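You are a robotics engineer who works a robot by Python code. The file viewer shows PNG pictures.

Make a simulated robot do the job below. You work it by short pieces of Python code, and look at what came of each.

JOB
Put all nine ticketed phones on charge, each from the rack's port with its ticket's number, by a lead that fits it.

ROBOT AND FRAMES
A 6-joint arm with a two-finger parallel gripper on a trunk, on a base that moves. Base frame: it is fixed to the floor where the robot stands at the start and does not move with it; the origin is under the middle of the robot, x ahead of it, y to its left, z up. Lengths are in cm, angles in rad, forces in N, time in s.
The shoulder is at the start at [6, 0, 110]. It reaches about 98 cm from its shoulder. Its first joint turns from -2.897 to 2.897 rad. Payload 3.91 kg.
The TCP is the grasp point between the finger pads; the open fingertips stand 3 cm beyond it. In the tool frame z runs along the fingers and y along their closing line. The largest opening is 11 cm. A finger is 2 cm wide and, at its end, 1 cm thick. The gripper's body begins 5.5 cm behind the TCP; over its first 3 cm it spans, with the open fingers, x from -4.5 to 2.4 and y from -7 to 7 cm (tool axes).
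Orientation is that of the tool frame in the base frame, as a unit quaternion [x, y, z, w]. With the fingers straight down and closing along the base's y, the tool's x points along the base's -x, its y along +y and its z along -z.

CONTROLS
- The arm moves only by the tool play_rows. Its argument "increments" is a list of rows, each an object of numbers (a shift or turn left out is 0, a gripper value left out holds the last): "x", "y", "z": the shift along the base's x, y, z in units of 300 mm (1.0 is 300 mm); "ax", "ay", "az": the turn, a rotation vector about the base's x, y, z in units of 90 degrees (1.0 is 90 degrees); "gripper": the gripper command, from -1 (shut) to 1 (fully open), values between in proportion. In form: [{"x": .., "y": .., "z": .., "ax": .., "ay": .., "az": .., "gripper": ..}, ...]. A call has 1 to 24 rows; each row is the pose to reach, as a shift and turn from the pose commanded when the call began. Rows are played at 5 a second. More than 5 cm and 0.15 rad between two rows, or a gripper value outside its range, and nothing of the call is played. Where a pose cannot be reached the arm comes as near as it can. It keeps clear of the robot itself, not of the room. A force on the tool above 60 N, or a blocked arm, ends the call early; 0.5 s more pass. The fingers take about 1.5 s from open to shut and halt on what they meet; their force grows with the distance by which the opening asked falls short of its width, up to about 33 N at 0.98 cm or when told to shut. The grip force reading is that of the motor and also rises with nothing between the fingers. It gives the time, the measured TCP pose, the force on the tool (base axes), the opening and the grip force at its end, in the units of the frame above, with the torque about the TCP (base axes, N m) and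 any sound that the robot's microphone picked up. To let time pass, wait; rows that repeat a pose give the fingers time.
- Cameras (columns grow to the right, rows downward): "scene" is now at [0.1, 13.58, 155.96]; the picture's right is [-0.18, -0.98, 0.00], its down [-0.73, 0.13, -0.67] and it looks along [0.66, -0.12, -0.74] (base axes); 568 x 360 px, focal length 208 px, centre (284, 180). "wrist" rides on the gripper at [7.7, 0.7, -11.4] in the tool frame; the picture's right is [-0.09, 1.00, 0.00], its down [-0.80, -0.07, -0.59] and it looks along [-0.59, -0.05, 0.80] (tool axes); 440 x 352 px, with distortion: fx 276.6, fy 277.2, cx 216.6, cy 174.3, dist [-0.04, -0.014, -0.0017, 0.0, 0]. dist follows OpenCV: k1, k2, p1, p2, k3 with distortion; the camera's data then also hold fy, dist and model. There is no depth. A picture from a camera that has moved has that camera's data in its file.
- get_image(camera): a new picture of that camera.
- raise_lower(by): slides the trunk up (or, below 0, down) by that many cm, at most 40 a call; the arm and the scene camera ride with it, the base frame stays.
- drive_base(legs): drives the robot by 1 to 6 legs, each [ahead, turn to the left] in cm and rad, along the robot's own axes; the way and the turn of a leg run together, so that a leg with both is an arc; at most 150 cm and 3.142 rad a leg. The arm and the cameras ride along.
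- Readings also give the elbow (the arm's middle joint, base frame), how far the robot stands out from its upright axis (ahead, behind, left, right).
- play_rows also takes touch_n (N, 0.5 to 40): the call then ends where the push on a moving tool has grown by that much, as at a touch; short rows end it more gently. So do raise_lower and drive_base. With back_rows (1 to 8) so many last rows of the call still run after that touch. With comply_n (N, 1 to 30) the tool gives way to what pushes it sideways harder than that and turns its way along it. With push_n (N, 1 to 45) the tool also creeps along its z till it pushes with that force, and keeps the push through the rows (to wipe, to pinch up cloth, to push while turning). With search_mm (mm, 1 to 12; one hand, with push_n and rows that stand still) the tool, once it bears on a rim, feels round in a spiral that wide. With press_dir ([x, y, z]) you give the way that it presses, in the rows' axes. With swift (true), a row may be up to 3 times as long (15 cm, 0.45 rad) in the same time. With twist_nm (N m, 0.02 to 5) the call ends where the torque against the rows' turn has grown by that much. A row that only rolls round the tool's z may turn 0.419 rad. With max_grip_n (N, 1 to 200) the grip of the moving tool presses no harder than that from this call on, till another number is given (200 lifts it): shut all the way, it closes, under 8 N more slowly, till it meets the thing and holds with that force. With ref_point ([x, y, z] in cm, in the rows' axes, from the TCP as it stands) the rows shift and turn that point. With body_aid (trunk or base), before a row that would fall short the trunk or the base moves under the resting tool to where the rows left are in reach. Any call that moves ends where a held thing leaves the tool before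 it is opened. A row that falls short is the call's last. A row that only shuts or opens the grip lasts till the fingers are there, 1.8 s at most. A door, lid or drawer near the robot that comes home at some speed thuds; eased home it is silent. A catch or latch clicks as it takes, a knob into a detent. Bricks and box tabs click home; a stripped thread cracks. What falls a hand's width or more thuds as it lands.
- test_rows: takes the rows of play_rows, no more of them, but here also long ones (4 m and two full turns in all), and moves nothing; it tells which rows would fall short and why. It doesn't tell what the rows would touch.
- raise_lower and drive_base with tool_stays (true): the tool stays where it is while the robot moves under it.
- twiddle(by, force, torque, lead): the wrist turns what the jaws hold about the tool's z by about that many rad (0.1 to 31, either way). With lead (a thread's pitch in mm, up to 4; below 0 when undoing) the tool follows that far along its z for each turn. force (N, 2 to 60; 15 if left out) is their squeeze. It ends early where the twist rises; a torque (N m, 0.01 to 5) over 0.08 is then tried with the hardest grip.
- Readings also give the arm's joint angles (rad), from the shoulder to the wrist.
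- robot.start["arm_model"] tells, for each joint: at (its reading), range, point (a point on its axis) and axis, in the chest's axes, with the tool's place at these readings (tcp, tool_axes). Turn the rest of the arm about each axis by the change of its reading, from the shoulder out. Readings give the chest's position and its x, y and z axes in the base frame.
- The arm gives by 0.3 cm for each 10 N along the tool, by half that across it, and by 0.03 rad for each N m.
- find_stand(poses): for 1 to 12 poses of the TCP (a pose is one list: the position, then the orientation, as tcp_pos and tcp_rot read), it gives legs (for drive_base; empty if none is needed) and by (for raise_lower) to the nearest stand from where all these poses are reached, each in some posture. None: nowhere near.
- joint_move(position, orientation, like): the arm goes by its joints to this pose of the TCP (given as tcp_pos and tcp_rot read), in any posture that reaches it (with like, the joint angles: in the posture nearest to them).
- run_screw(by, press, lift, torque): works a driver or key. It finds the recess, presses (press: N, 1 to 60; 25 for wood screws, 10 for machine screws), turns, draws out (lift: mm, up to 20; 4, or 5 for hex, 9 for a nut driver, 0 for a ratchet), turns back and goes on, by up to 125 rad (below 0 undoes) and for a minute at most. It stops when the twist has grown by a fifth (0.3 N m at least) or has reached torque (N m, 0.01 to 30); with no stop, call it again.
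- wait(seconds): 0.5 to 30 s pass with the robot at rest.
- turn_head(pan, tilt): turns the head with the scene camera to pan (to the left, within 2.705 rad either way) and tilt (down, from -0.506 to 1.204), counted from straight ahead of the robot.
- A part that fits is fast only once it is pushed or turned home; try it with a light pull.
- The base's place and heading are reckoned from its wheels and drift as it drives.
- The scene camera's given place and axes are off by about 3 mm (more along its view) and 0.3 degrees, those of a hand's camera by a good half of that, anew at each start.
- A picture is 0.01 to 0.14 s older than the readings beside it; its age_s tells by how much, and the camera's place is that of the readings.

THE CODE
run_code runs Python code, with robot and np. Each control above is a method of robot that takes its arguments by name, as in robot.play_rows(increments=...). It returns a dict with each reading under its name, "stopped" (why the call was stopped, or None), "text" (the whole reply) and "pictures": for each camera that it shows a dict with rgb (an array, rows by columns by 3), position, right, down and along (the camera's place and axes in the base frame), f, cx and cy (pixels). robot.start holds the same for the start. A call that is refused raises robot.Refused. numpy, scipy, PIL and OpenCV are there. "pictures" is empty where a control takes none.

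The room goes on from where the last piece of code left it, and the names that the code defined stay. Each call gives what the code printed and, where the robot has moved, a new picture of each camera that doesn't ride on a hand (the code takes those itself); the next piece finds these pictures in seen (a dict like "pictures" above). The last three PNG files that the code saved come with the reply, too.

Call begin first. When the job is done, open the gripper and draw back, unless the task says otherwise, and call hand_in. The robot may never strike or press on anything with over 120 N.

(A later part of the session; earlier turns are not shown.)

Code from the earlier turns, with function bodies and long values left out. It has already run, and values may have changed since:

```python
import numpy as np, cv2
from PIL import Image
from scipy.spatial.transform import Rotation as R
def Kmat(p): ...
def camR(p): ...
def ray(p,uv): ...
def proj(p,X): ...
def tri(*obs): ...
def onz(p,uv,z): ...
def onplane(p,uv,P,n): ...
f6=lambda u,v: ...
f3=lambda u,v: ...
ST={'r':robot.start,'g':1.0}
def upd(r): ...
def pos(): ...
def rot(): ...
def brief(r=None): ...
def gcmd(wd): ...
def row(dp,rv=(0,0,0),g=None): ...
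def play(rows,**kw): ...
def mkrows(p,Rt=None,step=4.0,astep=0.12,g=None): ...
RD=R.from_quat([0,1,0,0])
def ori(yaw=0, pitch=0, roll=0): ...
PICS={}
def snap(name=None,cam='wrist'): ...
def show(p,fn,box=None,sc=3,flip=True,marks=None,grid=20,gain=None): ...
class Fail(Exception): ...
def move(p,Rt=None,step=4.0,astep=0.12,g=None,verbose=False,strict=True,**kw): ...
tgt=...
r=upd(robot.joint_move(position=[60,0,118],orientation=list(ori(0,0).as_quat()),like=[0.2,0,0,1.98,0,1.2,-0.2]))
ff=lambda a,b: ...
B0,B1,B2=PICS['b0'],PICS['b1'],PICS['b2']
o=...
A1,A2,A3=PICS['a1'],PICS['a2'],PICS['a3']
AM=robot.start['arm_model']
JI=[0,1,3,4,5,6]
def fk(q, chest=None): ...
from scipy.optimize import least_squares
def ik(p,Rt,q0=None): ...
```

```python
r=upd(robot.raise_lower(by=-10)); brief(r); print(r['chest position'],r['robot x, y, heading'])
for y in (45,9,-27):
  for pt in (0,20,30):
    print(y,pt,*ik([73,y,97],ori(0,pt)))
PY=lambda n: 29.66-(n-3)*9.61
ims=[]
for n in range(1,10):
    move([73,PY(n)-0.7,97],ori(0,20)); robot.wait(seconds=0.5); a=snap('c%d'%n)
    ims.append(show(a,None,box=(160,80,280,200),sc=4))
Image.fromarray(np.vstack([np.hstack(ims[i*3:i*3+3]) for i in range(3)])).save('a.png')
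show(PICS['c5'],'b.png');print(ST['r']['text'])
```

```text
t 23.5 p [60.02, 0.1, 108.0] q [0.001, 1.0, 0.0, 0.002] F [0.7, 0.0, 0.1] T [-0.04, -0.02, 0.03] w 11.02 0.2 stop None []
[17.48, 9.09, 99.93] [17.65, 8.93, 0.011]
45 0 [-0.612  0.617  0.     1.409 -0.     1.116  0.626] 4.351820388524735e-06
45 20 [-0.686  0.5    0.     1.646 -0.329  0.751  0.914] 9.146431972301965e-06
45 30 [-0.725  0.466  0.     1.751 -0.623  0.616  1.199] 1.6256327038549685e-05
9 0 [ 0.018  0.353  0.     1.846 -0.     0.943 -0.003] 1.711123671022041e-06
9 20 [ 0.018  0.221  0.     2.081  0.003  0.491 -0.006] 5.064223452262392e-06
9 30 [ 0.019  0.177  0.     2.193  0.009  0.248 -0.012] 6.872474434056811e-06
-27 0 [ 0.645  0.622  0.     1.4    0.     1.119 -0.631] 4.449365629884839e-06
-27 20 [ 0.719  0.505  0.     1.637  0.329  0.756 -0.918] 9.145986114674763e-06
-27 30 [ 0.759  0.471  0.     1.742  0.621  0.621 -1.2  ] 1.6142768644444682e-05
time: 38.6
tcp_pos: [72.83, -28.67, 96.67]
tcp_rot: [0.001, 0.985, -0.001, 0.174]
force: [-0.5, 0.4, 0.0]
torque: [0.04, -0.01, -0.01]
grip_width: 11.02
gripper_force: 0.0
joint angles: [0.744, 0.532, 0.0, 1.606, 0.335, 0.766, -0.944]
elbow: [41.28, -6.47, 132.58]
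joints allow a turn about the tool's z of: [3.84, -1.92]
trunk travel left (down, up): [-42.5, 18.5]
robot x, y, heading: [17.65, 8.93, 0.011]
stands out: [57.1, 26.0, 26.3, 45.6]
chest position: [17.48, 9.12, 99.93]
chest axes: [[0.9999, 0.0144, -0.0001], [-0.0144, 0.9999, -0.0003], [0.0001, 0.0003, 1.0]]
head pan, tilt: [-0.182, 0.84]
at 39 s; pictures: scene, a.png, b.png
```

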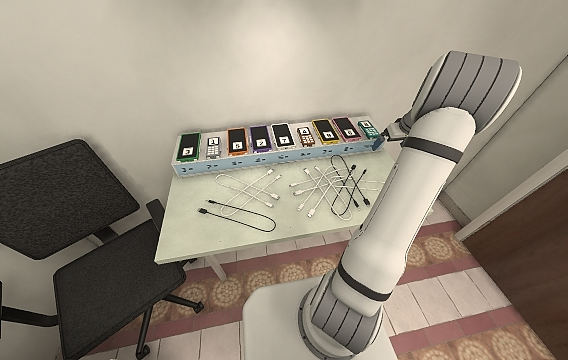

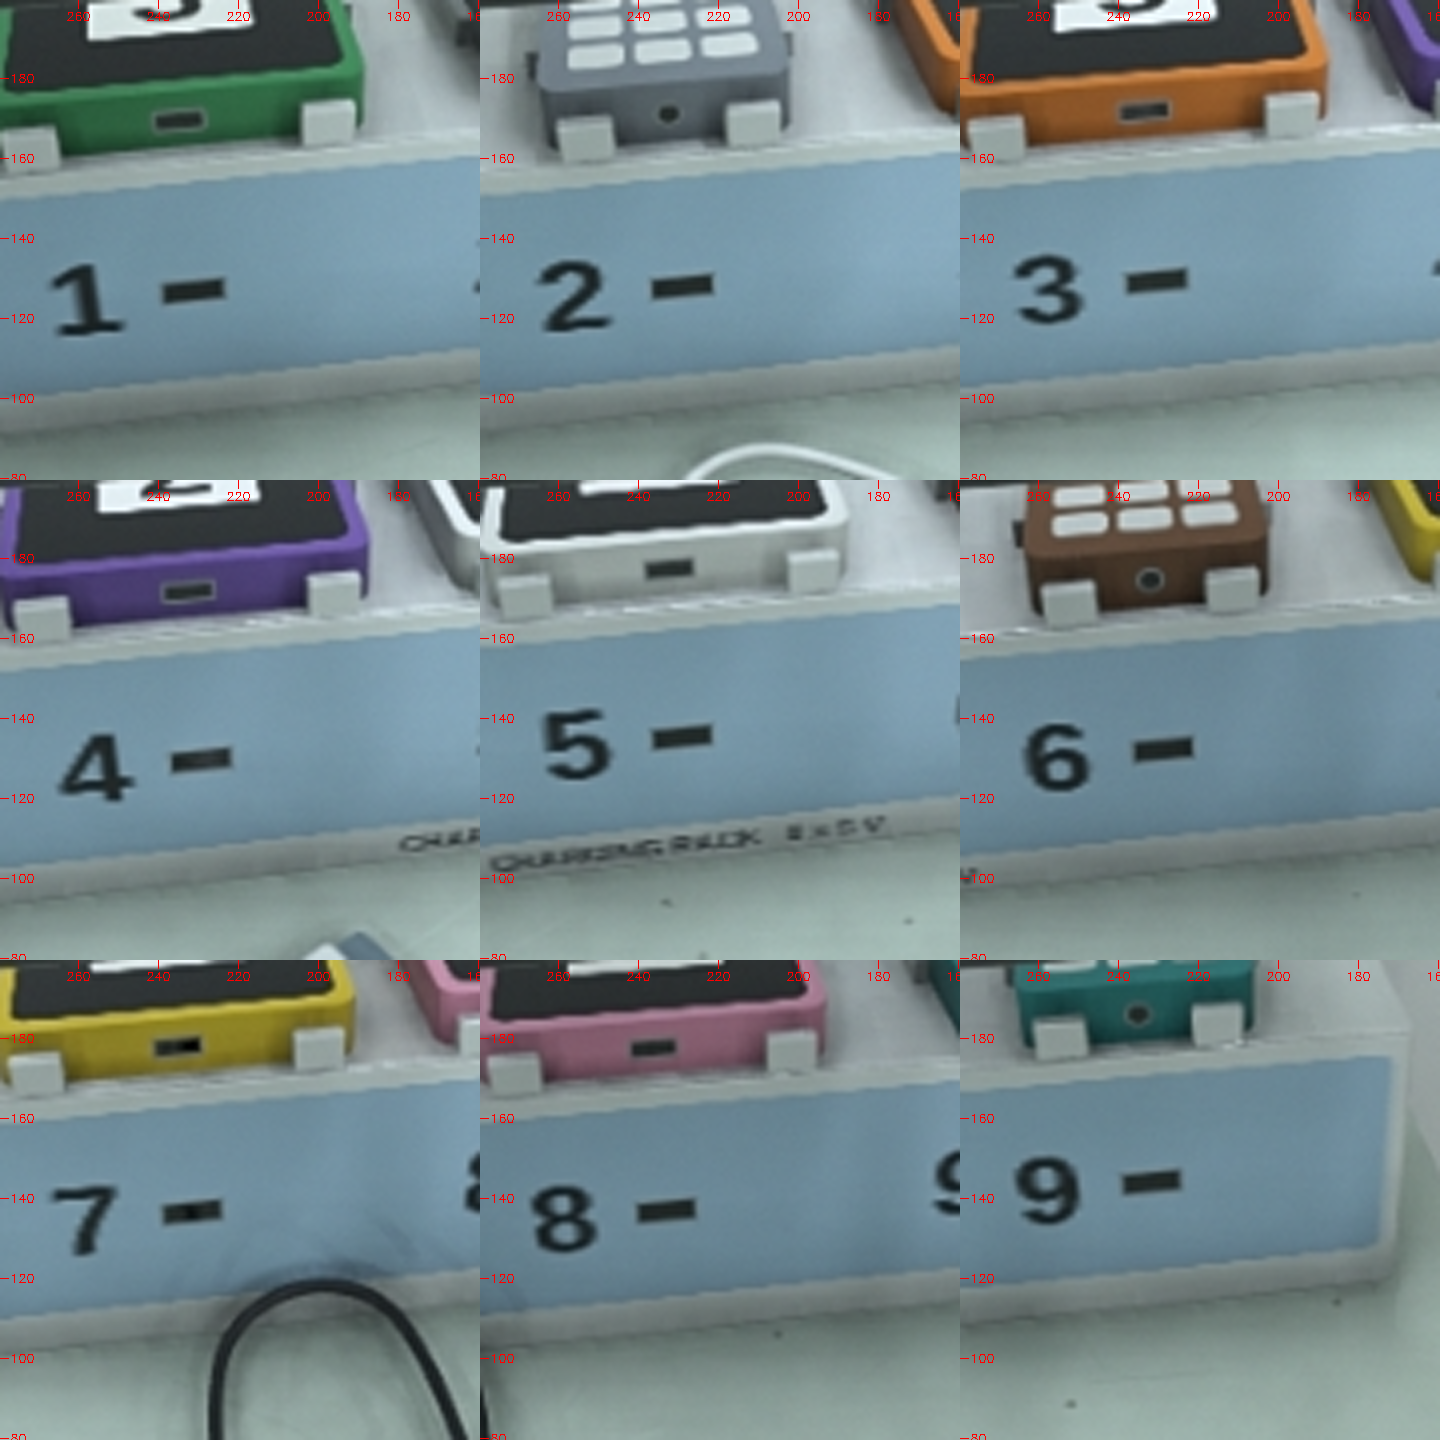

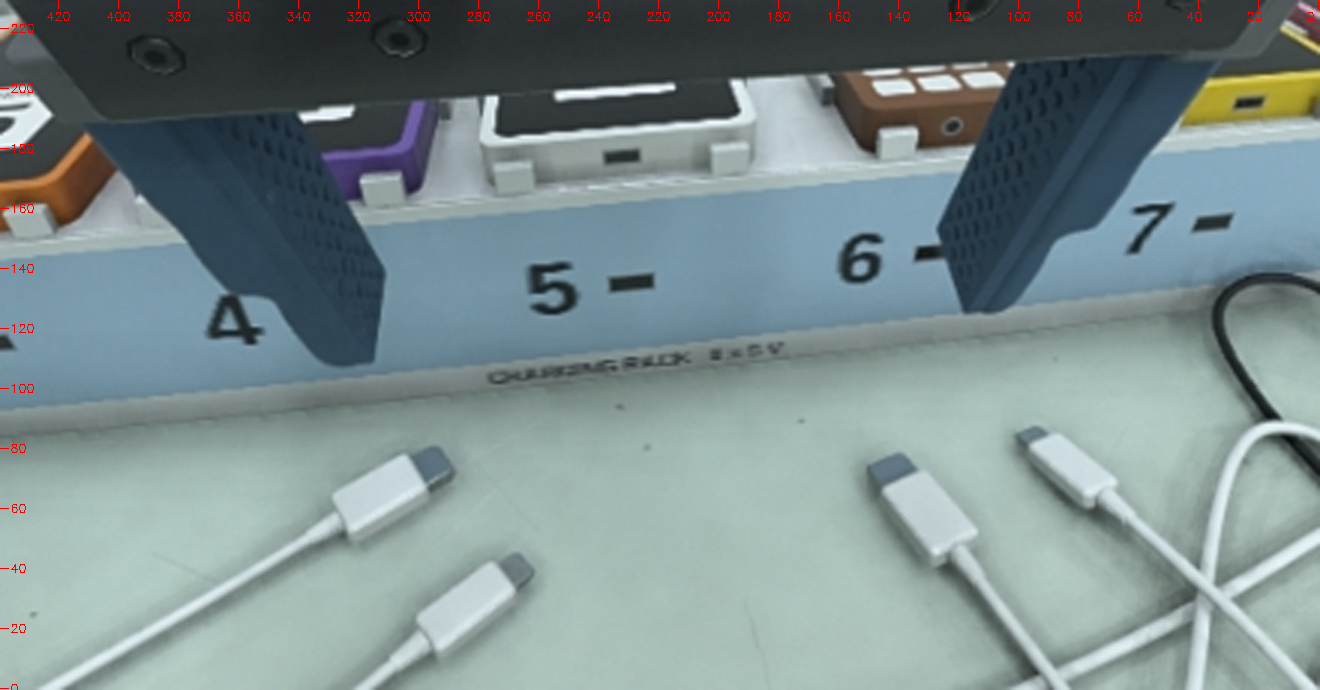

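```python
def settle(t=0.5): return upd(robot.wait(seconds=t))
def snap(name=None,cam='wrist',wait=True):
    if wait: settle()
    p=robot.get_image(camera=cam)['pictures'][cam]
    p['tcp']=pos();p['rot']=rot();p['w']=ST['r']['grip_width']
    if name: PICS[name]=p
    return p
def fine(p,Rt,n=2,tol=0.04,**kw):
    move(p,Rt,**kw); settle()
    for i in range(n):
        e=np.array(p)-pos(); a=(Rt*rot().inv()).as_rotvec()
        if np.linalg.norm(e)<tol and np.linalg.norm(a)<0.005: break
        play([row(e,a)]); settle()
def look(target,Rt,dist=22,ang=24):
    # TCP position such that target is seen ang degrees off the tool z at that distance
    d=np.array([-np.sin(np.radians(ang)),0,np.cos(np.radians(ang))])
    return np.array(target)-Rt.apply(np.array([7.7,0.7,-11.4])+dist*d)
views=[]
for n,yaw,pt,rl,dist in [(9,-25,18,0,27),(8,20,15,0,27),(8,0,5,15,26),(7,-30,15,0,27),(6,0,20,-15,27),(6,30,15,0,27),(5,-35,15,0,27),(5,0,0,0,25),(5,0,22,0,36),(4,35,15,0,27),(4,0,18,15,27),(3,-25,15,0,27),(2,0,5,-15,26),(2,30,15,0,27),(1,-15,15,0,27),(1,20,20,0,33)]:
    Rt=ori(yaw,pt,rl);p=look([80.7,PY(n),90],Rt,dist,29)
    tip=p+Rt.apply([0,0,3]); q,e=ik(p,Rt)
    print(n,p,tip,q[4:],round(e,2))
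    views.append((p,Rt))
```

```text
9 [ 72.337 -24.873  99.951] [ 73.178 -25.265  97.098] [ 0.089  0.73  -0.251] 0.0
8 [ 73.076 -21.91  100.404] [ 73.806 -21.644  97.506] [ 0.268  0.953 -1.127] 0.0
8 [ 74.825 -21.879 100.318] [ 75.087 -21.106  97.431] [ 0.275  1.275 -0.715] 0.0
7 [ 73.103  -5.202 100.404] [73.776 -5.591 97.506] [-0.103  0.729  0.336] 0.0
6 [71.458  2.647 99.488] [72.484  1.918 96.765] [-0.451  0.555  0.263] 0.0
6 [ 73.803  -3.96  100.404] [74.476 -3.572 97.506] [ 0.266  0.841 -1.019] 0.0
5 [ 73.444  14.666 100.404] [74.08  14.221 97.506] [-0.258  0.809  0.958] 0.0
5 [ 76.28    9.74  100.465] [76.28   9.74  97.465] [0.    1.066 0.01 ] 0.0
5 [ 64.133   9.74  104.97 ] [ 65.256   9.74  102.189] [-0.01   0.636  0.023] 0.0
4 [ 74.247  14.677 100.404] [74.883 15.122 97.506] [ 0.2    0.765 -0.688] 0.0
4 [71.799 16.798 99.431] [72.726 17.537 96.675] [ 0.419  0.593 -0.212] 0.0
3 [ 72.821  32.562 100.404] [73.524 32.234 97.506] [-0.274  0.896  1.116] 0.0
2 [ 74.825  41.407 100.68 ] [75.087 40.634 97.794] [-0.271  1.298  0.723] 0.0
2 [ 73.803  34.48  100.404] [74.476 34.868 97.506] [ 0.024  0.765 -0.08 ] 0.0
1 [ 72.436  50.37  100.404] [73.186 50.169 97.506] [-0.259  1.053  1.147] 0.0
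1 [ 67.999  43.512 103.571] [ 68.963  43.863 100.752] [-0.172  0.753  0.457] 0.0
at 39 s; pictures: none, as the robot has not moved
```

```python
for i,(p,Rt) in enumerate(views):
    move(p,Rt); snap('d%d'%i)
PORT={n:np.array([80.27+(n-3)*0.28,PY(n),88.0]) for n in range(1,10)}
SOCK={n:PORT[n]+[0.4,0,4.3] for n in range(1,10)}
def blob(p,uv,rad=12):
    im=p['rgb'].astype(float).max(2)
    u,v=int(round(uv[0])),int(round(uv[1]))
    if u<rad+2 or u>437-rad or v<rad+2 or v>215: return None
    c=im[v-rad:v+rad+1,u-rad:u+rad+1]
    return c
ims=[]
for i in range(16):
    p=PICS['d%d'%i]
    ims.append(show(p,None,sc=1,grid=0,marks=proj(p,list(PORT.values())+list(SOCK.values()))))
Image.fromarray(np.vstack([np.hstack(ims[i*3:i*3+3]) for i in range(5)])).save('a.png')
```

```text
Traceback (most recent call last):
  File "code11", line 15, in <module>
    ims.append(show(p,None,sc=1,grid=0,marks=proj(p,list(PORT.values())+list(SOCK.values()))))
               ~~~~^^^^^^^^^^^^^^^^^^^^^^^^^^^^^^^^^^^^^^^^^^^^^^^^^^^^^^^^^^^^^^^^^^^^^^^^^^
  File "code3", line 62, in show
    for m in marks: cv2.drawMarker(c,T(m[0],m[1]),(255,0,255),cv2.MARKER_CROSS,9,1)
                    ~~~~~~~~~~~~~~^^^^^^^^^^^^^^^^^^^^^^^^^^^^^^^^^^^^^^^^^^^^^^^^^
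cv2.error: OpenCV(4.12.0) :-1: error: (-5:Bad argument) in function 'drawMarker'
> Overload resolution failed:
>  - Can't parse 'position'. Sequence item with index 0 has a wrong type
>  - Can't parse 'position'. Sequence item with index 0 has a wrong type
at 72 s; pictures: scene
```

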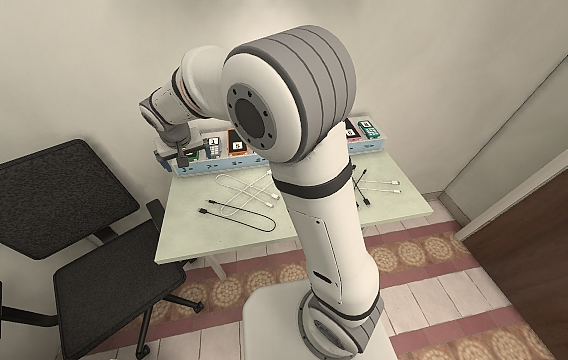

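```python
def proj(p,X):
    X=np.atleast_2d(np.array(X,float)); Xc=(X-p['position'])@camR(p)
    x=Xc[:,0]/Xc[:,2];y=Xc[:,1]/Xc[:,2];r2=x*x+y*y
    k1,k2,p1,p2,k3=p.get('dist',np.zeros(5))
    s=1+k1*r2+k2*r2*r2
    xd=x*s+2*p1*x*y+p2*(r2+2*x*x);yd=y*s+p1*(r2+2*y*y)+2*p2*x*y
    uv=np.c_[p['f']*xd+p['cx'],p.get('fy',p['f'])*yd+p['cy']]
    uv[(r2>2.5)|(Xc[:,2]<=0)]=-999
    return uv
# mask of the hand (open fingers)
HM=np.zeros((352,440),np.uint8)
poly=[ff(*q) for q in [(0,135),(75,135),(215,305),(300,378),(385,372),(398,270),(310,118),(1000,72),(928,228),(955,322),(1020,320),(1120,235),(1235,70),(1319,50)]]+[(0,352),(440,352)]
cv2.fillPoly(HM,[np.round(poly).astype(np.int32)],1)
from scipy import ndimage as ndi
def blob(p,uv,rad=14,mask=True):
    im=p['rgb'].astype(float).max(2)
    u,v=int(round(uv[0])),int(round(uv[1]))
    if u<rad+2 or u>437-rad or v<rad+2 or v>215: return None
    if mask and HM[v-5:v+6,u-9:u+10].any(): return None
    c=cv2.resize(im[v-rad:v+rad+1,u-rad:u+rad+1],None,fx=4,fy=4,interpolation=cv2.INTER_CUBIC)
    m=c.shape[0]//2
    sm=ndi.gaussian_filter(c,3); sub=sm[m-12:m+13,m-16:m+17]; iy,ix=np.unravel_index(sub.argmin(),sub.shape); iy+=m-12;ix+=m-16
    lo=np.median(c[iy-2:iy+3,ix-2:ix+3]); hi=np.percentile(c[iy-14:iy+15,ix-14:ix+15],75)
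    if hi-lo<25: return None
    lab,n=ndi.label(c<(lo+hi)/2); L=lab==lab[iy,ix]
    if lab[iy,ix]==0 or L[0].any() or L[-1].any() or L[:,0].any() or L[:,-1].any(): return None
    yy,xx=np.nonzero(L)
    return np.array([u-rad+(xx.mean()+.5)/4-.5,v-rad+(yy.mean()+.5)/4-.5]),L.sum()/16
names=['c%d'%n for n in range(1,10)]+['d%d'%i for i in range(16)]
def detect(names):
    obs=[]
    for nm in names:
        p=PICS[nm]
        for key,D in (('p',PORT),('s',SOCK)):
            for n,X in D.items():
                b=blob(p,proj(p,X)[0])
                if b is not None: obs.append((nm,key,n,b[0],b[1]))
    return obs
obs=detect(names);print(len(obs))
for key in 'ps':
  for n in range(1,10):
    o=[(PICS[a],uv) for a,k,m,uv,_ in obs if k==key and m==n]
    print(key,n,len(o),*(tri(*o) if len(o)>1 else ()))
ims=[]
for i in range(16):
    p=PICS['d%d'%i]
    ims.append(show(p,None,sc=1,grid=0,marks=[o[3] for o in obs if o[0]=='d%d'%i]))
Image.fromarray(np.vstack([np.hstack(ims[i*3:i*3+3]) for i in range(5)])).save('a.png')
```

```text
107
p 1 3 [79.976 49.054 87.804] [1.05, 0.42, 0.51]
p 2 7 [80.    39.44  88.099] [0.75, 0.95, 1.64, 0.61, 0.71, 0.96, 1.14]
p 3 8 [80.278 29.816 88.127] [0.76, 0.37, 0.44, 1.03, 1.26, 0.21, 0.98, 1.21]
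p 4 9 [80.586 20.239 88.091] [0.72, 1.07, 0.88, 1.08, 0.98, 0.57, 0.28, 1.75, 0.61]
p 5 6 [80.988 10.583 88.016] [1.45, 0.55, 0.89, 1.16, 0.5, 0.61]
p 6 9 [81.127  1.046 88.117] [0.79, 0.88, 0.63, 0.32, 0.73, 1.78, 0.74, 0.63, 1.87]
p 7 6 [81.459 -8.545 88.132] [0.92, 0.81, 0.25, 1.06, 1.76, 1.44]
p 8 8 [ 81.669 -18.162  88.056] [0.12, 1.02, 0.97, 1.15, 1.25, 0.59, 0.23, 0.32]
p 9 4 [ 82.032 -27.791  87.986] [0.12, 0.29, 0.84, 0.85]
s 1 4 [80.197 49.077 92.305] [1.18, 0.35, 0.81, 0.66]
s 2 6 [80.405 39.429 92.439] [0.49, 1.23, 0.5, 0.43, 1.17, 0.88]
s 3 5 [80.756 29.828 92.395] [0.6, 0.32, 0.5, 1.33, 1.4]
s 4 5 [81.028 20.27  92.392] [1.3, 0.96, 1.01, 0.16, 0.5]
s 5 7 [81.341 10.641 92.399] [1.35, 0.93, 1.0, 0.84, 1.45, 0.77, 0.85]
s 6 5 [81.489  1.061 92.477] [0.37, 0.8, 0.68, 1.91, 0.46]
s 7 4 [81.867 -8.572 92.354] [0.6, 0.69, 0.43, 0.27]
s 8 7 [ 82.07  -18.153  92.363] [0.08, 0.84, 0.97, 1.52, 0.62, 0.33, 0.39]
s 9 4 [ 82.171 -27.697  92.501] [1.13, 0.46, 0.24, 1.65]
at 72 s; pictures: a.png
```

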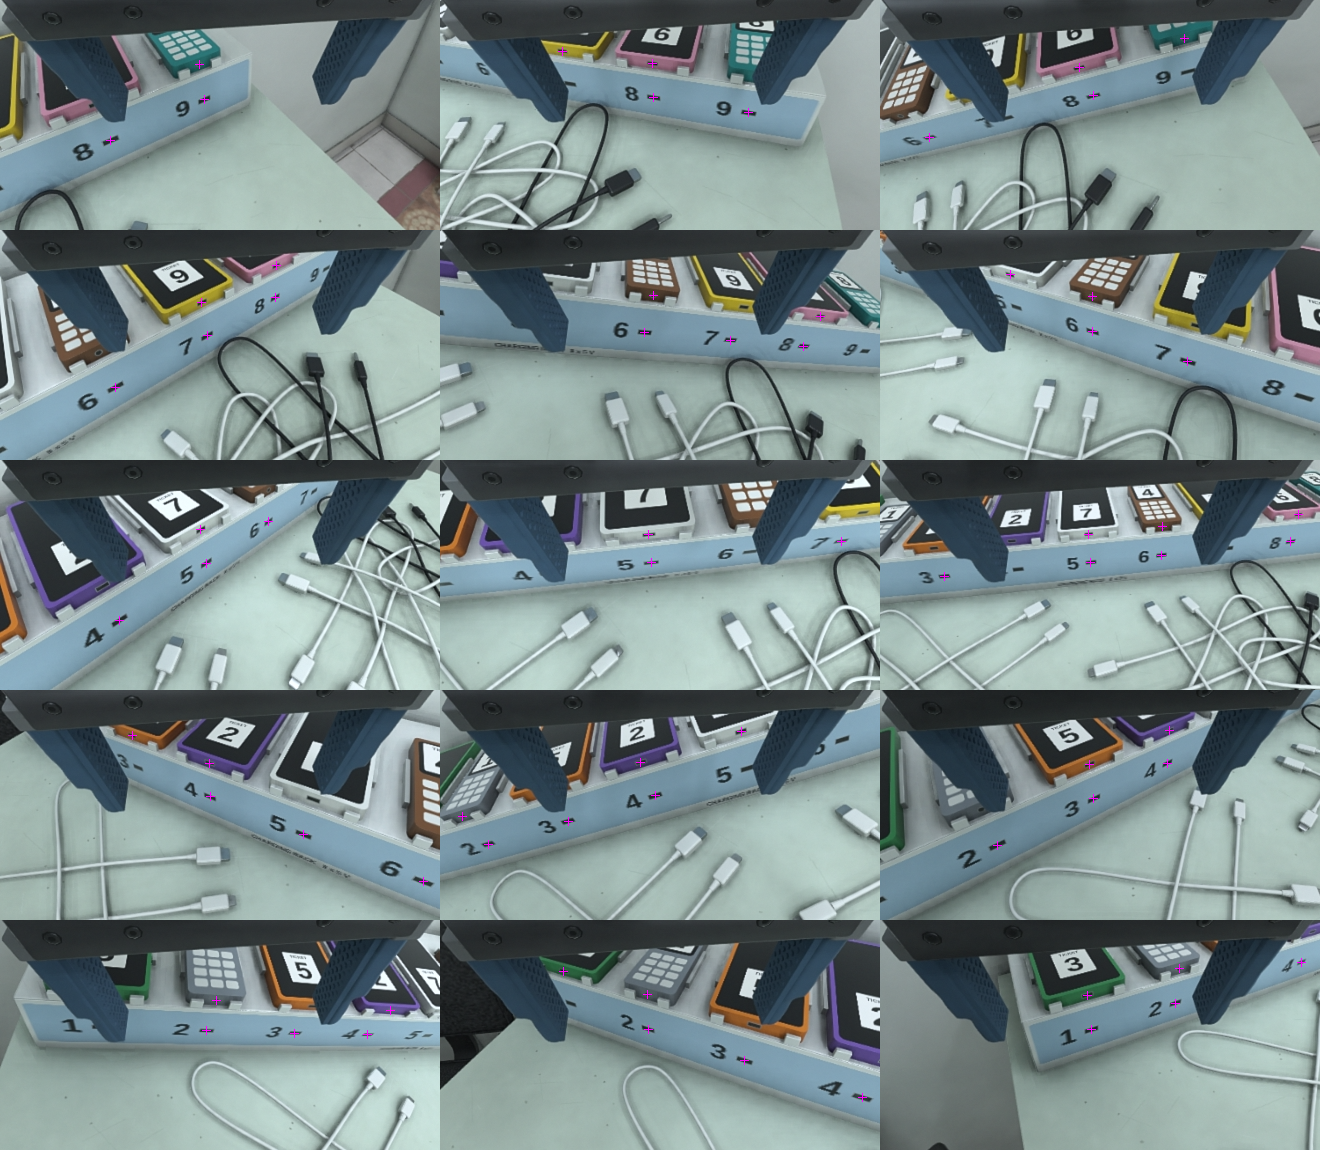

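```python
rel=np.array([np.r_[PICS[n]['rot'].inv().apply(PICS[n]['position']-PICS[n]['tcp']),(PICS[n]['rot'].inv()*R.from_matrix(camR(PICS[n]))).as_rotvec()] for n in names])
print(rel.mean(0),rel.std(0))
CT0=rel.mean(0)[:3];CR0=R.from_rotvec(rel.mean(0)[3:])
def corr(p,he,dv=None):
    q=dict(p);Rc=camR(p)
    P=p['position']+Rc@he[:3];Rn=Rc@R.from_rotvec(he[3:6]).as_matrix()
    if dv is not None:
        dR=R.from_rotvec(dv[3:]).as_matrix();P=p['tcp']+dR@(P-p['tcp'])+dv[:3];Rn=dR@Rn
    q['position']=P;q['right'],q['down'],q['along']=Rn.T
    return q
def model(x):
    x0,y0,z0,th,pitch,sx,szC,szB=x[6:14]
    nrm=np.array([np.cos(th),np.sin(th),0]);al=np.array([np.sin(th),-np.cos(th),0])
    P={n:np.array([x0,y0,z0])+al*pitch*(n-5) for n in range(1,10)}
    d=x[14:32].reshape(9,2)
    S={n:P[n]+nrm*(sx+d[n-1,0])+al*d[n-1,1]+[0,0,szB if n in(2,6,9) else szC] for n in range(1,10)}
    return P,S
def res(x,pv=True):
    P,S=model(x);out=[]
    dv=x[32:].reshape(-1,6)
    cams={nm:corr(PICS[nm],x[:6],dv[i]) for i,nm in enumerate(names)}
    for nm,k,n,uv,_ in obs: out+=list((proj(cams[nm],(P if k=='p' else S)[n])[0]-uv)/0.25)
    return np.r_[out,x[:3]/0.2,x[3:6]/0.004,x[14:32]/0.05,(dv/np.array([.04,.04,.04,.0015,.0015,.0015])).ravel()]
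x0=np.r_[np.zeros(6),80.9,10.6,88,0.029,9.6,0.4,4.3,4.3,np.zeros(18),np.zeros(6*len(names))]
sol=least_squares(res,x0,loss='soft_l1');x=sol.x
cov=np.linalg.inv(sol.jac.T@sol.jac)
np.set_printoptions(precision=4)
print(x[:14]);print(np.sqrt(np.diag(cov))[:14]);print(x[14:32].reshape(9,2).T);print(x[32:].reshape(-1,6).std(0));print(np.std(sol.fun[:2*len(obs)])*.25)
np.set_printoptions(precision=3)
HE=x[:6].copy();PORT,SOCK=model(x);TH=np.degrees(x[9]);print(PORT,SOCK,TH)
```

```text
[  7.688   0.727 -11.432  -0.481  -0.527   1.597] [0.093 0.089 0.089 0.002 0.002 0.001]
[ 0.0222  0.0514  0.0992 -0.0015  0.0009  0.0008 80.9891 10.6685 88.1078  0.0289  9.602   0.3882  4.3015  4.3603]
[0.0536 0.0913 0.0678 0.0016 0.001  0.0006 0.0413 0.0459 0.098  0.0006 0.0052 0.0214 0.0119 0.0162]
[[ 0.0004 -0.0018  0.0172  0.01    0.0119 -0.0034  0.0042 -0.0075 -0.037 ]
 [-0.012   0.0044 -0.0083 -0.008   0.0042 -0.0033  0.0038 -0.0054 -0.0011]]
[0.054  0.0487 0.0358 0.0007 0.0006 0.0004]
0.06965070539825559
{1: array([79.878, 49.06 , 88.108]), 2: array([80.156, 39.462, 88.108]), 3: array([80.434, 29.864, 88.108]), 4: array([80.711, 20.266, 88.108]), 5: array([80.989, 10.668, 88.108]), 6: array([81.267,  1.071, 88.108]), 7: array([81.544, -8.527, 88.108]), 8: array([ 81.822, -18.125,  88.108]), 9: array([ 82.1  , -27.723,  88.108])} {1: array([80.267, 49.084, 92.409]), 2: array([80.543, 39.469, 92.468]), 3: array([80.839, 29.884, 92.409]), 4: array([81.109, 20.286, 92.409]), 5: array([81.389, 10.676, 92.409]), 6: array([81.651,  1.085, 92.468]), 7: array([81.937, -8.52 , 92.409]), 8: array([ 82.203, -18.109,  92.409]), 9: array([ 82.451, -27.712,  92.468])} 1.6570981581698918
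at 72 s; pictures: none, as the robot has not moved
```

```python
def snap(name=None,cam='wrist',wait=True):
    if wait: settle()
    p=robot.get_image(camera=cam)['pictures'][cam]
    p['tcp']=pos();p['rot']=rot();p['w']=ST['r']['grip_width']
    if cam=='wrist':
        # average the two noisy pose readings, then apply the hand-eye correction
        p['position']=0.5*(p['position']+p['tcp']+p['rot'].apply(CT0))
        p=corr(p,HE)
    if name: PICS[name]=p
    return p
ZT=84.1
def ortho(pl,xr=(46,86),yr=(-38,58),s=14,z=None,marks=None,fn=None,grid=5,gain=None):
    z=ZT+0.3 if z is None else z
    xs=np.arange(xr[1],xr[0],-1/s);ys=np.arange(yr[1],yr[0],-1/s)
    Y,X=np.meshgrid(ys,xs);Pw=np.c_[X.ravel(),Y.ravel(),np.full(X.size,z)]
    out=np.zeros(X.shape+(3,),np.uint8);best=np.full(X.shape,1e9)
    for p in pl:
        uv=proj(p,Pw).astype(np.float32).reshape(X.shape+(2,))
        im=cv2.remap(p['rgb'],uv[...,0],uv[...,1],cv2.INTER_CUBIC)
        m=HM if p['rgb'].shape[1]==440 else np.zeros(p['rgb'].shape[:2],np.uint8)
        if len(pl)==1: m=np.zeros_like(m)
        ok=cv2.remap(1-m,uv[...,0],uv[...,1],cv2.INTER_NEAREST)>0
        d=np.linalg.norm(Pw-p['position'],axis=1).reshape(X.shape)
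        sel=ok&(d<best);out[sel]=im[sel];best[sel]=d[sel]
    if gain is not None: out=np.clip((out.astype(float)-gain[0])*255/(gain[1]-gain[0]),0,255).astype(np.uint8)
    T=lambda x,y:(int(round((yr[1]-y)*s)),int(round((xr[1]-x)*s)))
    if grid:
        for xx in np.arange(np.ceil(xr[0]/grid)*grid,xr[1],grid):
            b=T(xx,0)[1];cv2.line(out,(0,b),(8,b),(255,0,0),1);cv2.putText(out,'%g'%xx,(10,b+4),0,0.4,(255,0,0),1)
            for yy in np.arange(np.ceil(yr[0]/grid)*grid,yr[1],grid): cv2.circle(out,T(xx,yy),1,(255,0,0),-1)
        for yy in np.arange(np.ceil(yr[0]/grid)*grid,yr[1],grid):
            a=T(0,yy)[0];cv2.line(out,(a,0),(a,8),(255,0,0),1);cv2.putText(out,'%g'%yy,(a-10,20),0,0.4,(255,0,0),1)
    if marks is not None:
        for m in marks: cv2.drawMarker(out,T(m[0],m[1]),(255,0,255),cv2.MARKER_CROSS,9,1)
    if fn: Image.fromarray(out).save(fn)
    return out
def survey(ys,xs=(71,60),z=105,pt=-12):
    pl=[]
    for i,y in enumerate(ys):
        for x in (xs if i%2==0 else xs[::-1]):
            move([x,y,z],ori(0,pt),g=1); pl.append(snap())
    return pl
move([66,44,106],ori(0,0))
SV=survey([38,27,16,5,-6,-17,-26],xs=(75,62),z=103)
ortho(SV,(46,84),(8,50),30,fn='a.png');ortho(SV,(46,84),(-34,14),30,fn='b.png');
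```

```text
at 96 s; pictures: scene, a.png, b.png
```

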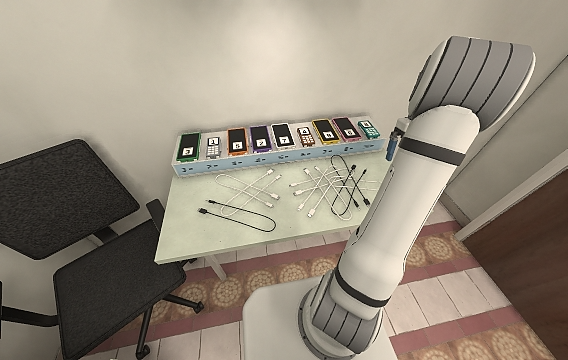

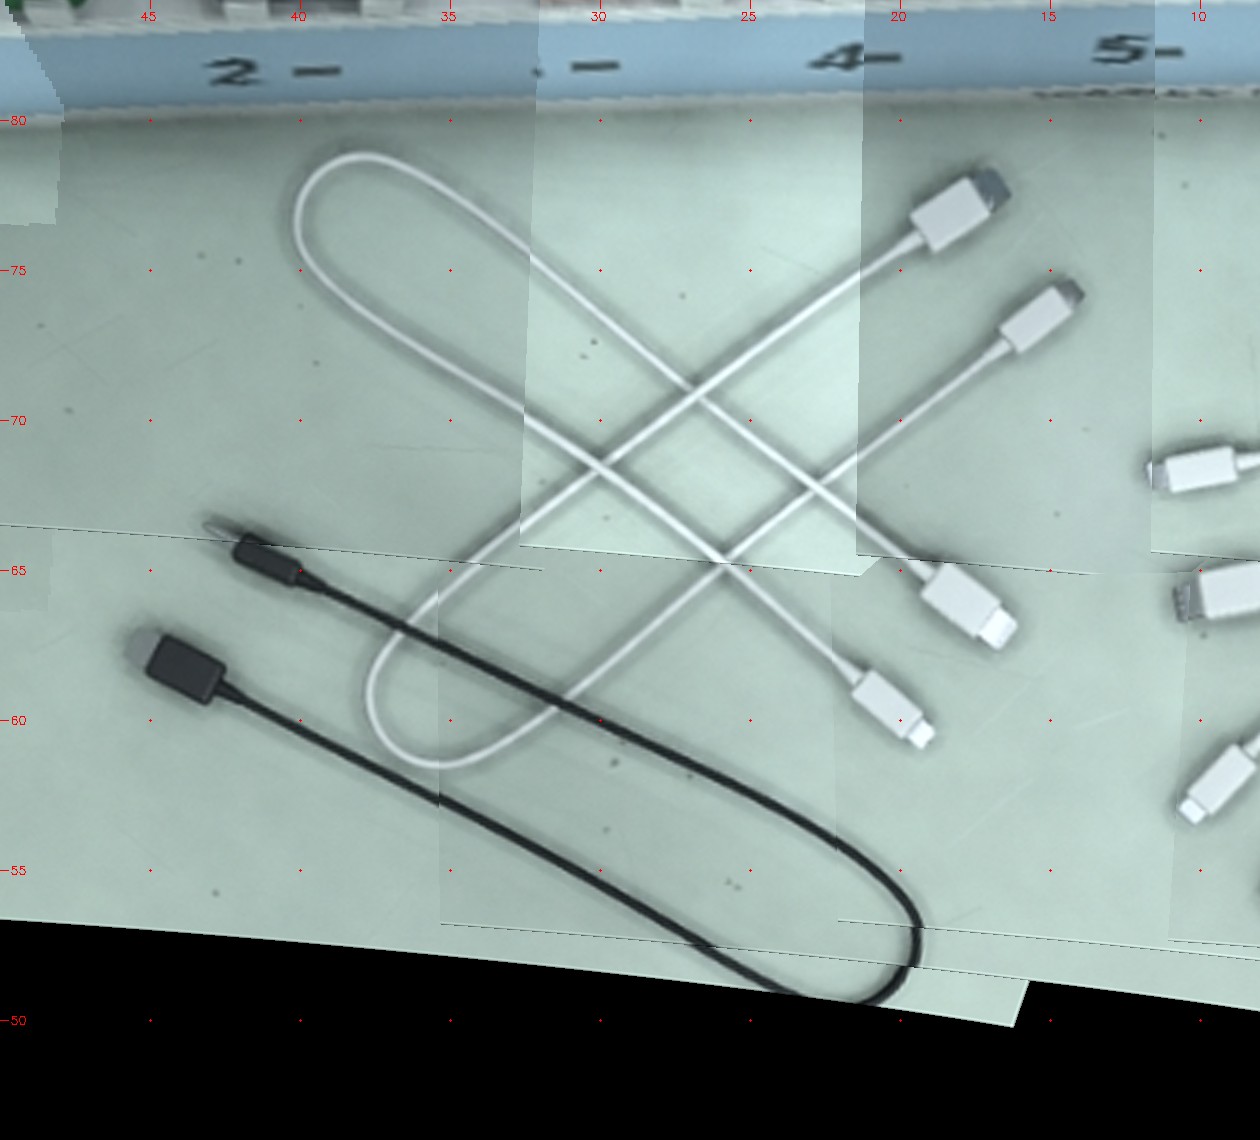

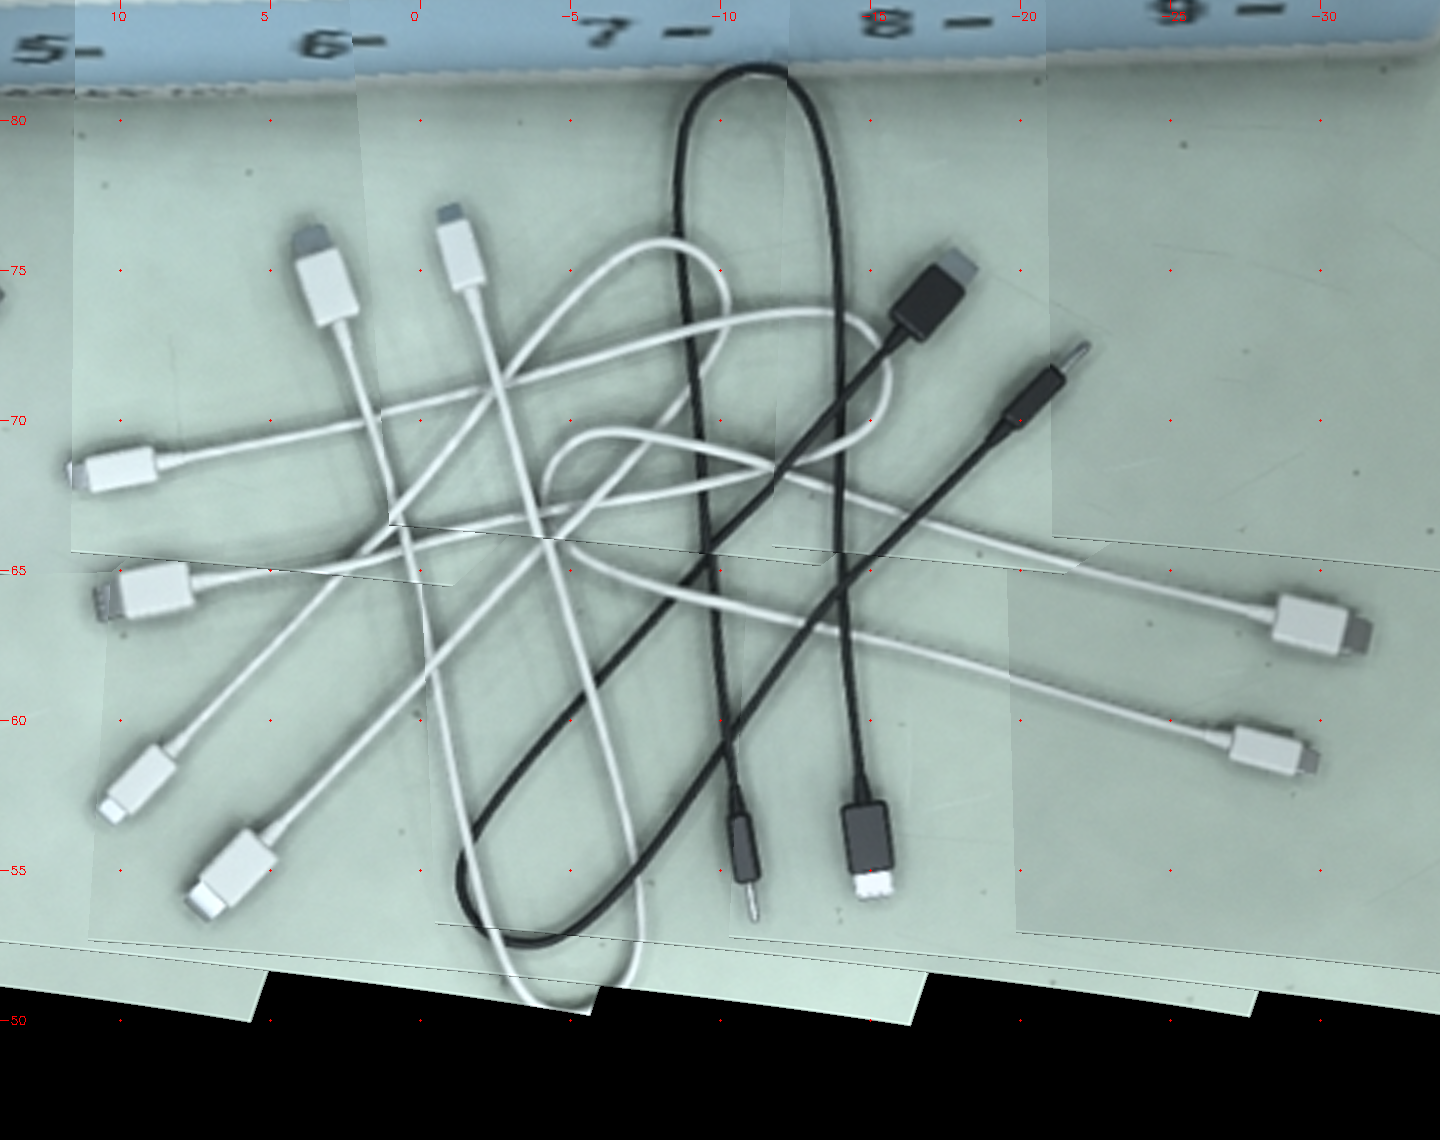

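```python
move([72,-28,92],ori(0,0),g=gcmd(1.6)); play([row([0,0,0],g=gcmd(1.6))]); fine([72,-28,88.2],ori(0,0)); brief()
a=snap('g16')
r=play([row([0,0,-0.1*(i+1)]) for i in range(18)],touch_n=2); print(r['text'])
r=settle(); brief()
b=snap('touch')
show(a,'a.png',box=(150,60,310,210),sc=7,grid=10);show(b,'b.png',box=(150,60,310,210),sc=7,grid=10)
move(pos()+[0,0,3],ori(0,0))
```

```text
t 101.0 p [72.19, -27.89, 88.29] q [0.0, 1.0, -0.002, 0.001] F [-0.1, 0.3, 1.4] T [-0.02, 0.04, 0.0] w 1.55 0.0 stop None []
time: 105.0
tcp_pos: [72.05, -28.16, 86.95]
tcp_rot: [0.0, 1.0, -0.002, 0.001]
force: [-0.6, 0.3, 1.1]
torque: [-0.01, 0.01, 0.0]
grip_width: 1.55
gripper_force: 0.0
joint angles: [0.667, 0.735, 0.0, 1.496, -0.002, 0.909, -0.653]
elbow: [46.75, -8.67, 127.18]
joints allow a turn about the tool's z of: [3.665, -2.269]
trunk travel left (down, up): [-42.5, 18.5]
robot x, y, heading: [17.65, 8.93, 0.011]
stands out: [59.9, 26.0, 26.3, 43.6]
chest position: [17.48, 9.09, 99.93]
chest axes: [[0.9999, 0.0145, -0.0001], [-0.0145, 0.9999, 0.0], [0.0001, 0.0, 1.0]]
head pan, tilt: [-0.182, 0.84]
stopped in row 15: the force on the tool changed by as much as was asked; the commanded pose now lies on the row's line, as far along as the tool got
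t 105.5 p [72.05, -28.16, 86.95] q [0.0, 1.0, -0.002, 0.001] F [-0.3, -0.8, 1.6] T [0.0, 0.0, 0.03] w 1.55 0.0 stop None []
at 107 s; pictures: scene, a.png, b.png
```

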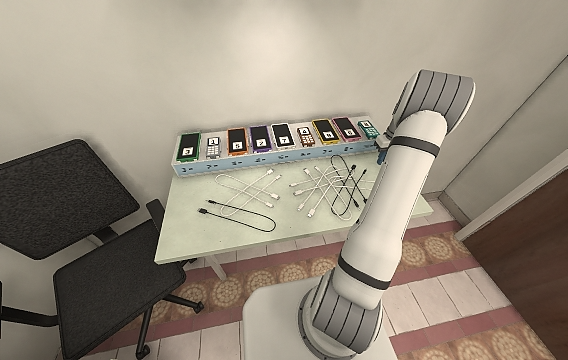

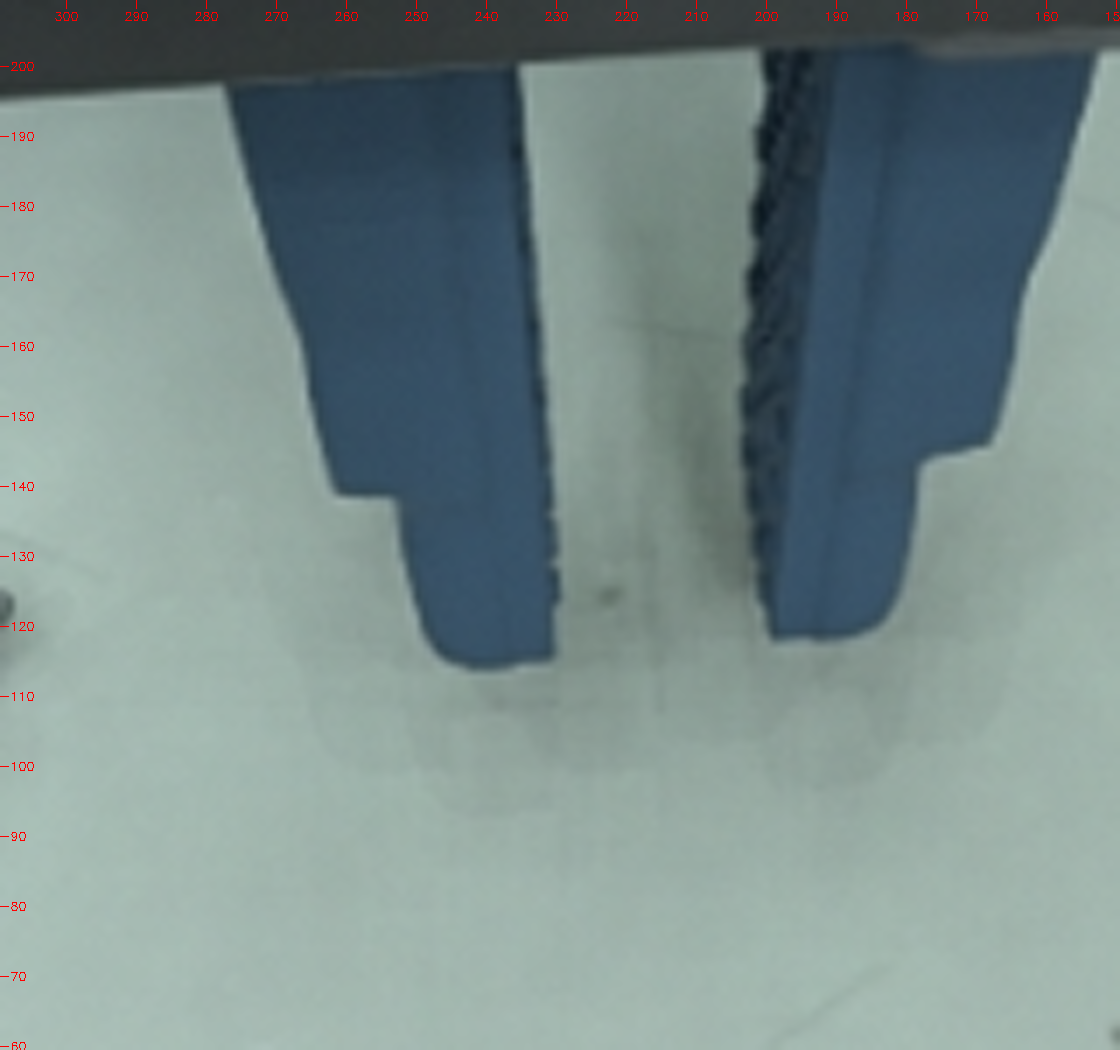

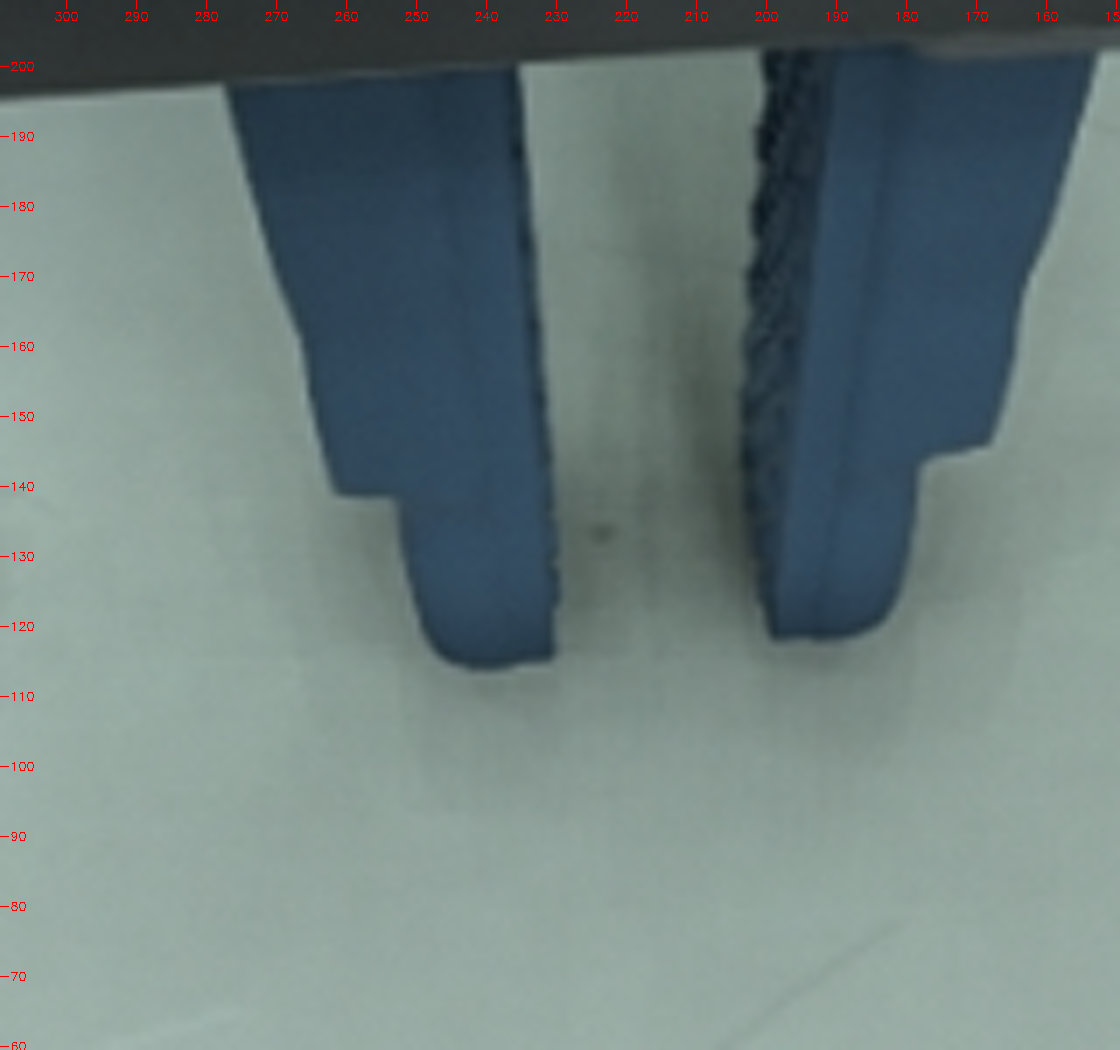

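```python
move([72,-26,93],ori(0,0)); settle()
rec=[];c=np.zeros(3);rng=np.random.default_rng(0)
for i in range(14):
    d=rng.uniform(-1,1,3)-c*0.5; c=c+d
    play([row(d)]);settle()
    p=robot.get_image(camera='wrist')['pictures']['wrist']
    Rt=R.from_matrix(camR(p))*CR0.inv()
    rec.append(np.r_[pos()-c,p['position']-Rt.apply(CT0)-c,fk(ST['r']['joint angles'])[0]-c, (rot()*RD.inv()).as_rotvec()*100,(Rt*RD.inv()).as_rotvec()*100])
rec=np.array(rec);print(rec.mean(0));print(rec.std(0));print(rec-rec.mean(0))
```

```text
[ 71.849 -26.021  93.087  71.861 -26.029  93.124  71.767 -26.053  93.014   0.2     0.2     0.2     0.251   0.284   0.334]
[0.063 0.1   0.086 0.07  0.077 0.092 0.051 0.091 0.061 0.    0.    0.    0.097 0.083 0.108]
[[ 0.027  0.001 -0.029  0.161  0.005  0.025  0.082 -0.03  -0.073 -0.    -0.    -0.    -0.065 -0.077 -0.054]
 [-0.059 -0.205  0.027  0.077 -0.158  0.044  0.028 -0.117 -0.036 -0.    -0.    -0.    -0.041  0.    -0.047]
 [ 0.023 -0.216  0.073  0.039 -0.049 -0.037 -0.101 -0.15   0.011 -0.    -0.    -0.     0.167  0.079 -0.095]
 [ 0.132 -0.079  0.082 -0.046 -0.12   0.023  0.034 -0.071  0.028 -0.    -0.    -0.     0.076 -0.049  0.064]
 [-0.068  0.114 -0.047  0.007 -0.029 -0.134 -0.062 -0.085 -0.008 -0.    -0.    -0.     0.132 -0.085 -0.046]
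 [ 0.07   0.061 -0.165 -0.038  0.174 -0.13   0.024  0.136 -0.113 -0.    -0.    -0.     0.058  0.031  0.012]
 [ 0.031  0.026 -0.172 -0.062 -0.016 -0.208  0.084 -0.056 -0.085 -0.    -0.    -0.     0.101  0.162  0.015]
 [-0.022  0.032  0.086  0.04  -0.004 -0.007 -0.008  0.032  0.016 -0.    -0.    -0.    -0.094  0.012 -0.269]
 [-0.061  0.019  0.085  0.003 -0.005  0.064 -0.006  0.002 -0.007 -0.    -0.    -0.    -0.041  0.107  0.192]
 [-0.012  0.049  0.093  0.018  0.045  0.087 -0.025  0.02   0.125 -0.    -0.    -0.    -0.147  0.052 -0.043]
 [-0.062  0.007 -0.007  0.053  0.051  0.113 -0.06   0.101  0.015 -0.    -0.    -0.     0.01  -0.163  0.087]
 [-0.078  0.063  0.008 -0.047  0.048  0.048 -0.024 -0.032  0.038 -0.    -0.    -0.     0.067 -0.05   0.022]
 [-0.01   0.138 -0.078 -0.107  0.044  0.084  0.024  0.151  0.012 -0.    -0.    -0.    -0.104 -0.056  0.152]
 [ 0.09  -0.009  0.044 -0.099  0.014  0.029  0.011  0.098  0.079 -0.    -0.    -0.    -0.118  0.037  0.01 ]]
at 123 s; pictures: scene
```

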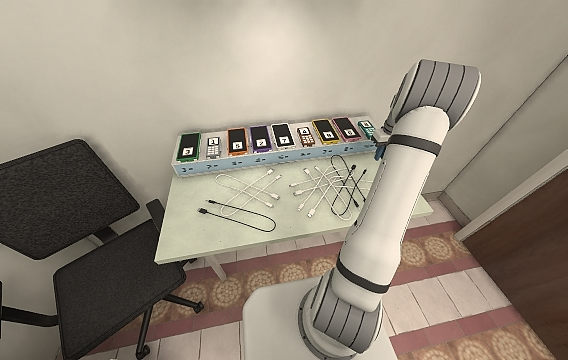

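```python
ZT=84.0
move([66,-20,103],ori(0,0),g=1); move([61.5,43.4,103],ori(30,0))
move([61.5,43.4,92],ori(65,0)); a=snap('e0')
move([61.5,43.4,93],ori(5,10)); b=snap('e1')
move([63.5,42,93],ori(110,15)); c=snap('e2')
move([65.4,41.1,92],ori(65,0)); d=snap('e3')
def crop(p,X,r=36,sc=8,**kw):
    u,v=proj(p,X)[0]; u=int(np.clip(u,r,440-r));v=int(np.clip(v,r,352-r))
    return show(p,None,box=(u-r,v-r,u+r,v+r),sc=sc,grid=10,**kw)
Image.fromarray(np.vstack([np.hstack([crop(p,X,sc=5) for p in (a,b,c,d)]) for X in ([61.7,43.8,84.4],[65.4,41.3,84.4])])).save('a.png')
def chroma(p):
    im=p['rgb'].astype(float); return (im[...,1]-0.5*(im[...,0]+im[...,2]))/(im.mean(2)+20)
p=PICS['c5'];ch=chroma(p)
Image.fromarray(np.vstack([show(p,None,box=(60,0,340,110),sc=4),show({'rgb':np.dstack([np.clip(ch*2000,0,255).astype(np.uint8)]*3)},None,box=(60,0,340,110),sc=4)])).save('b.png')
```

```text
at 139 s; pictures: scene, a.png, b.png
```

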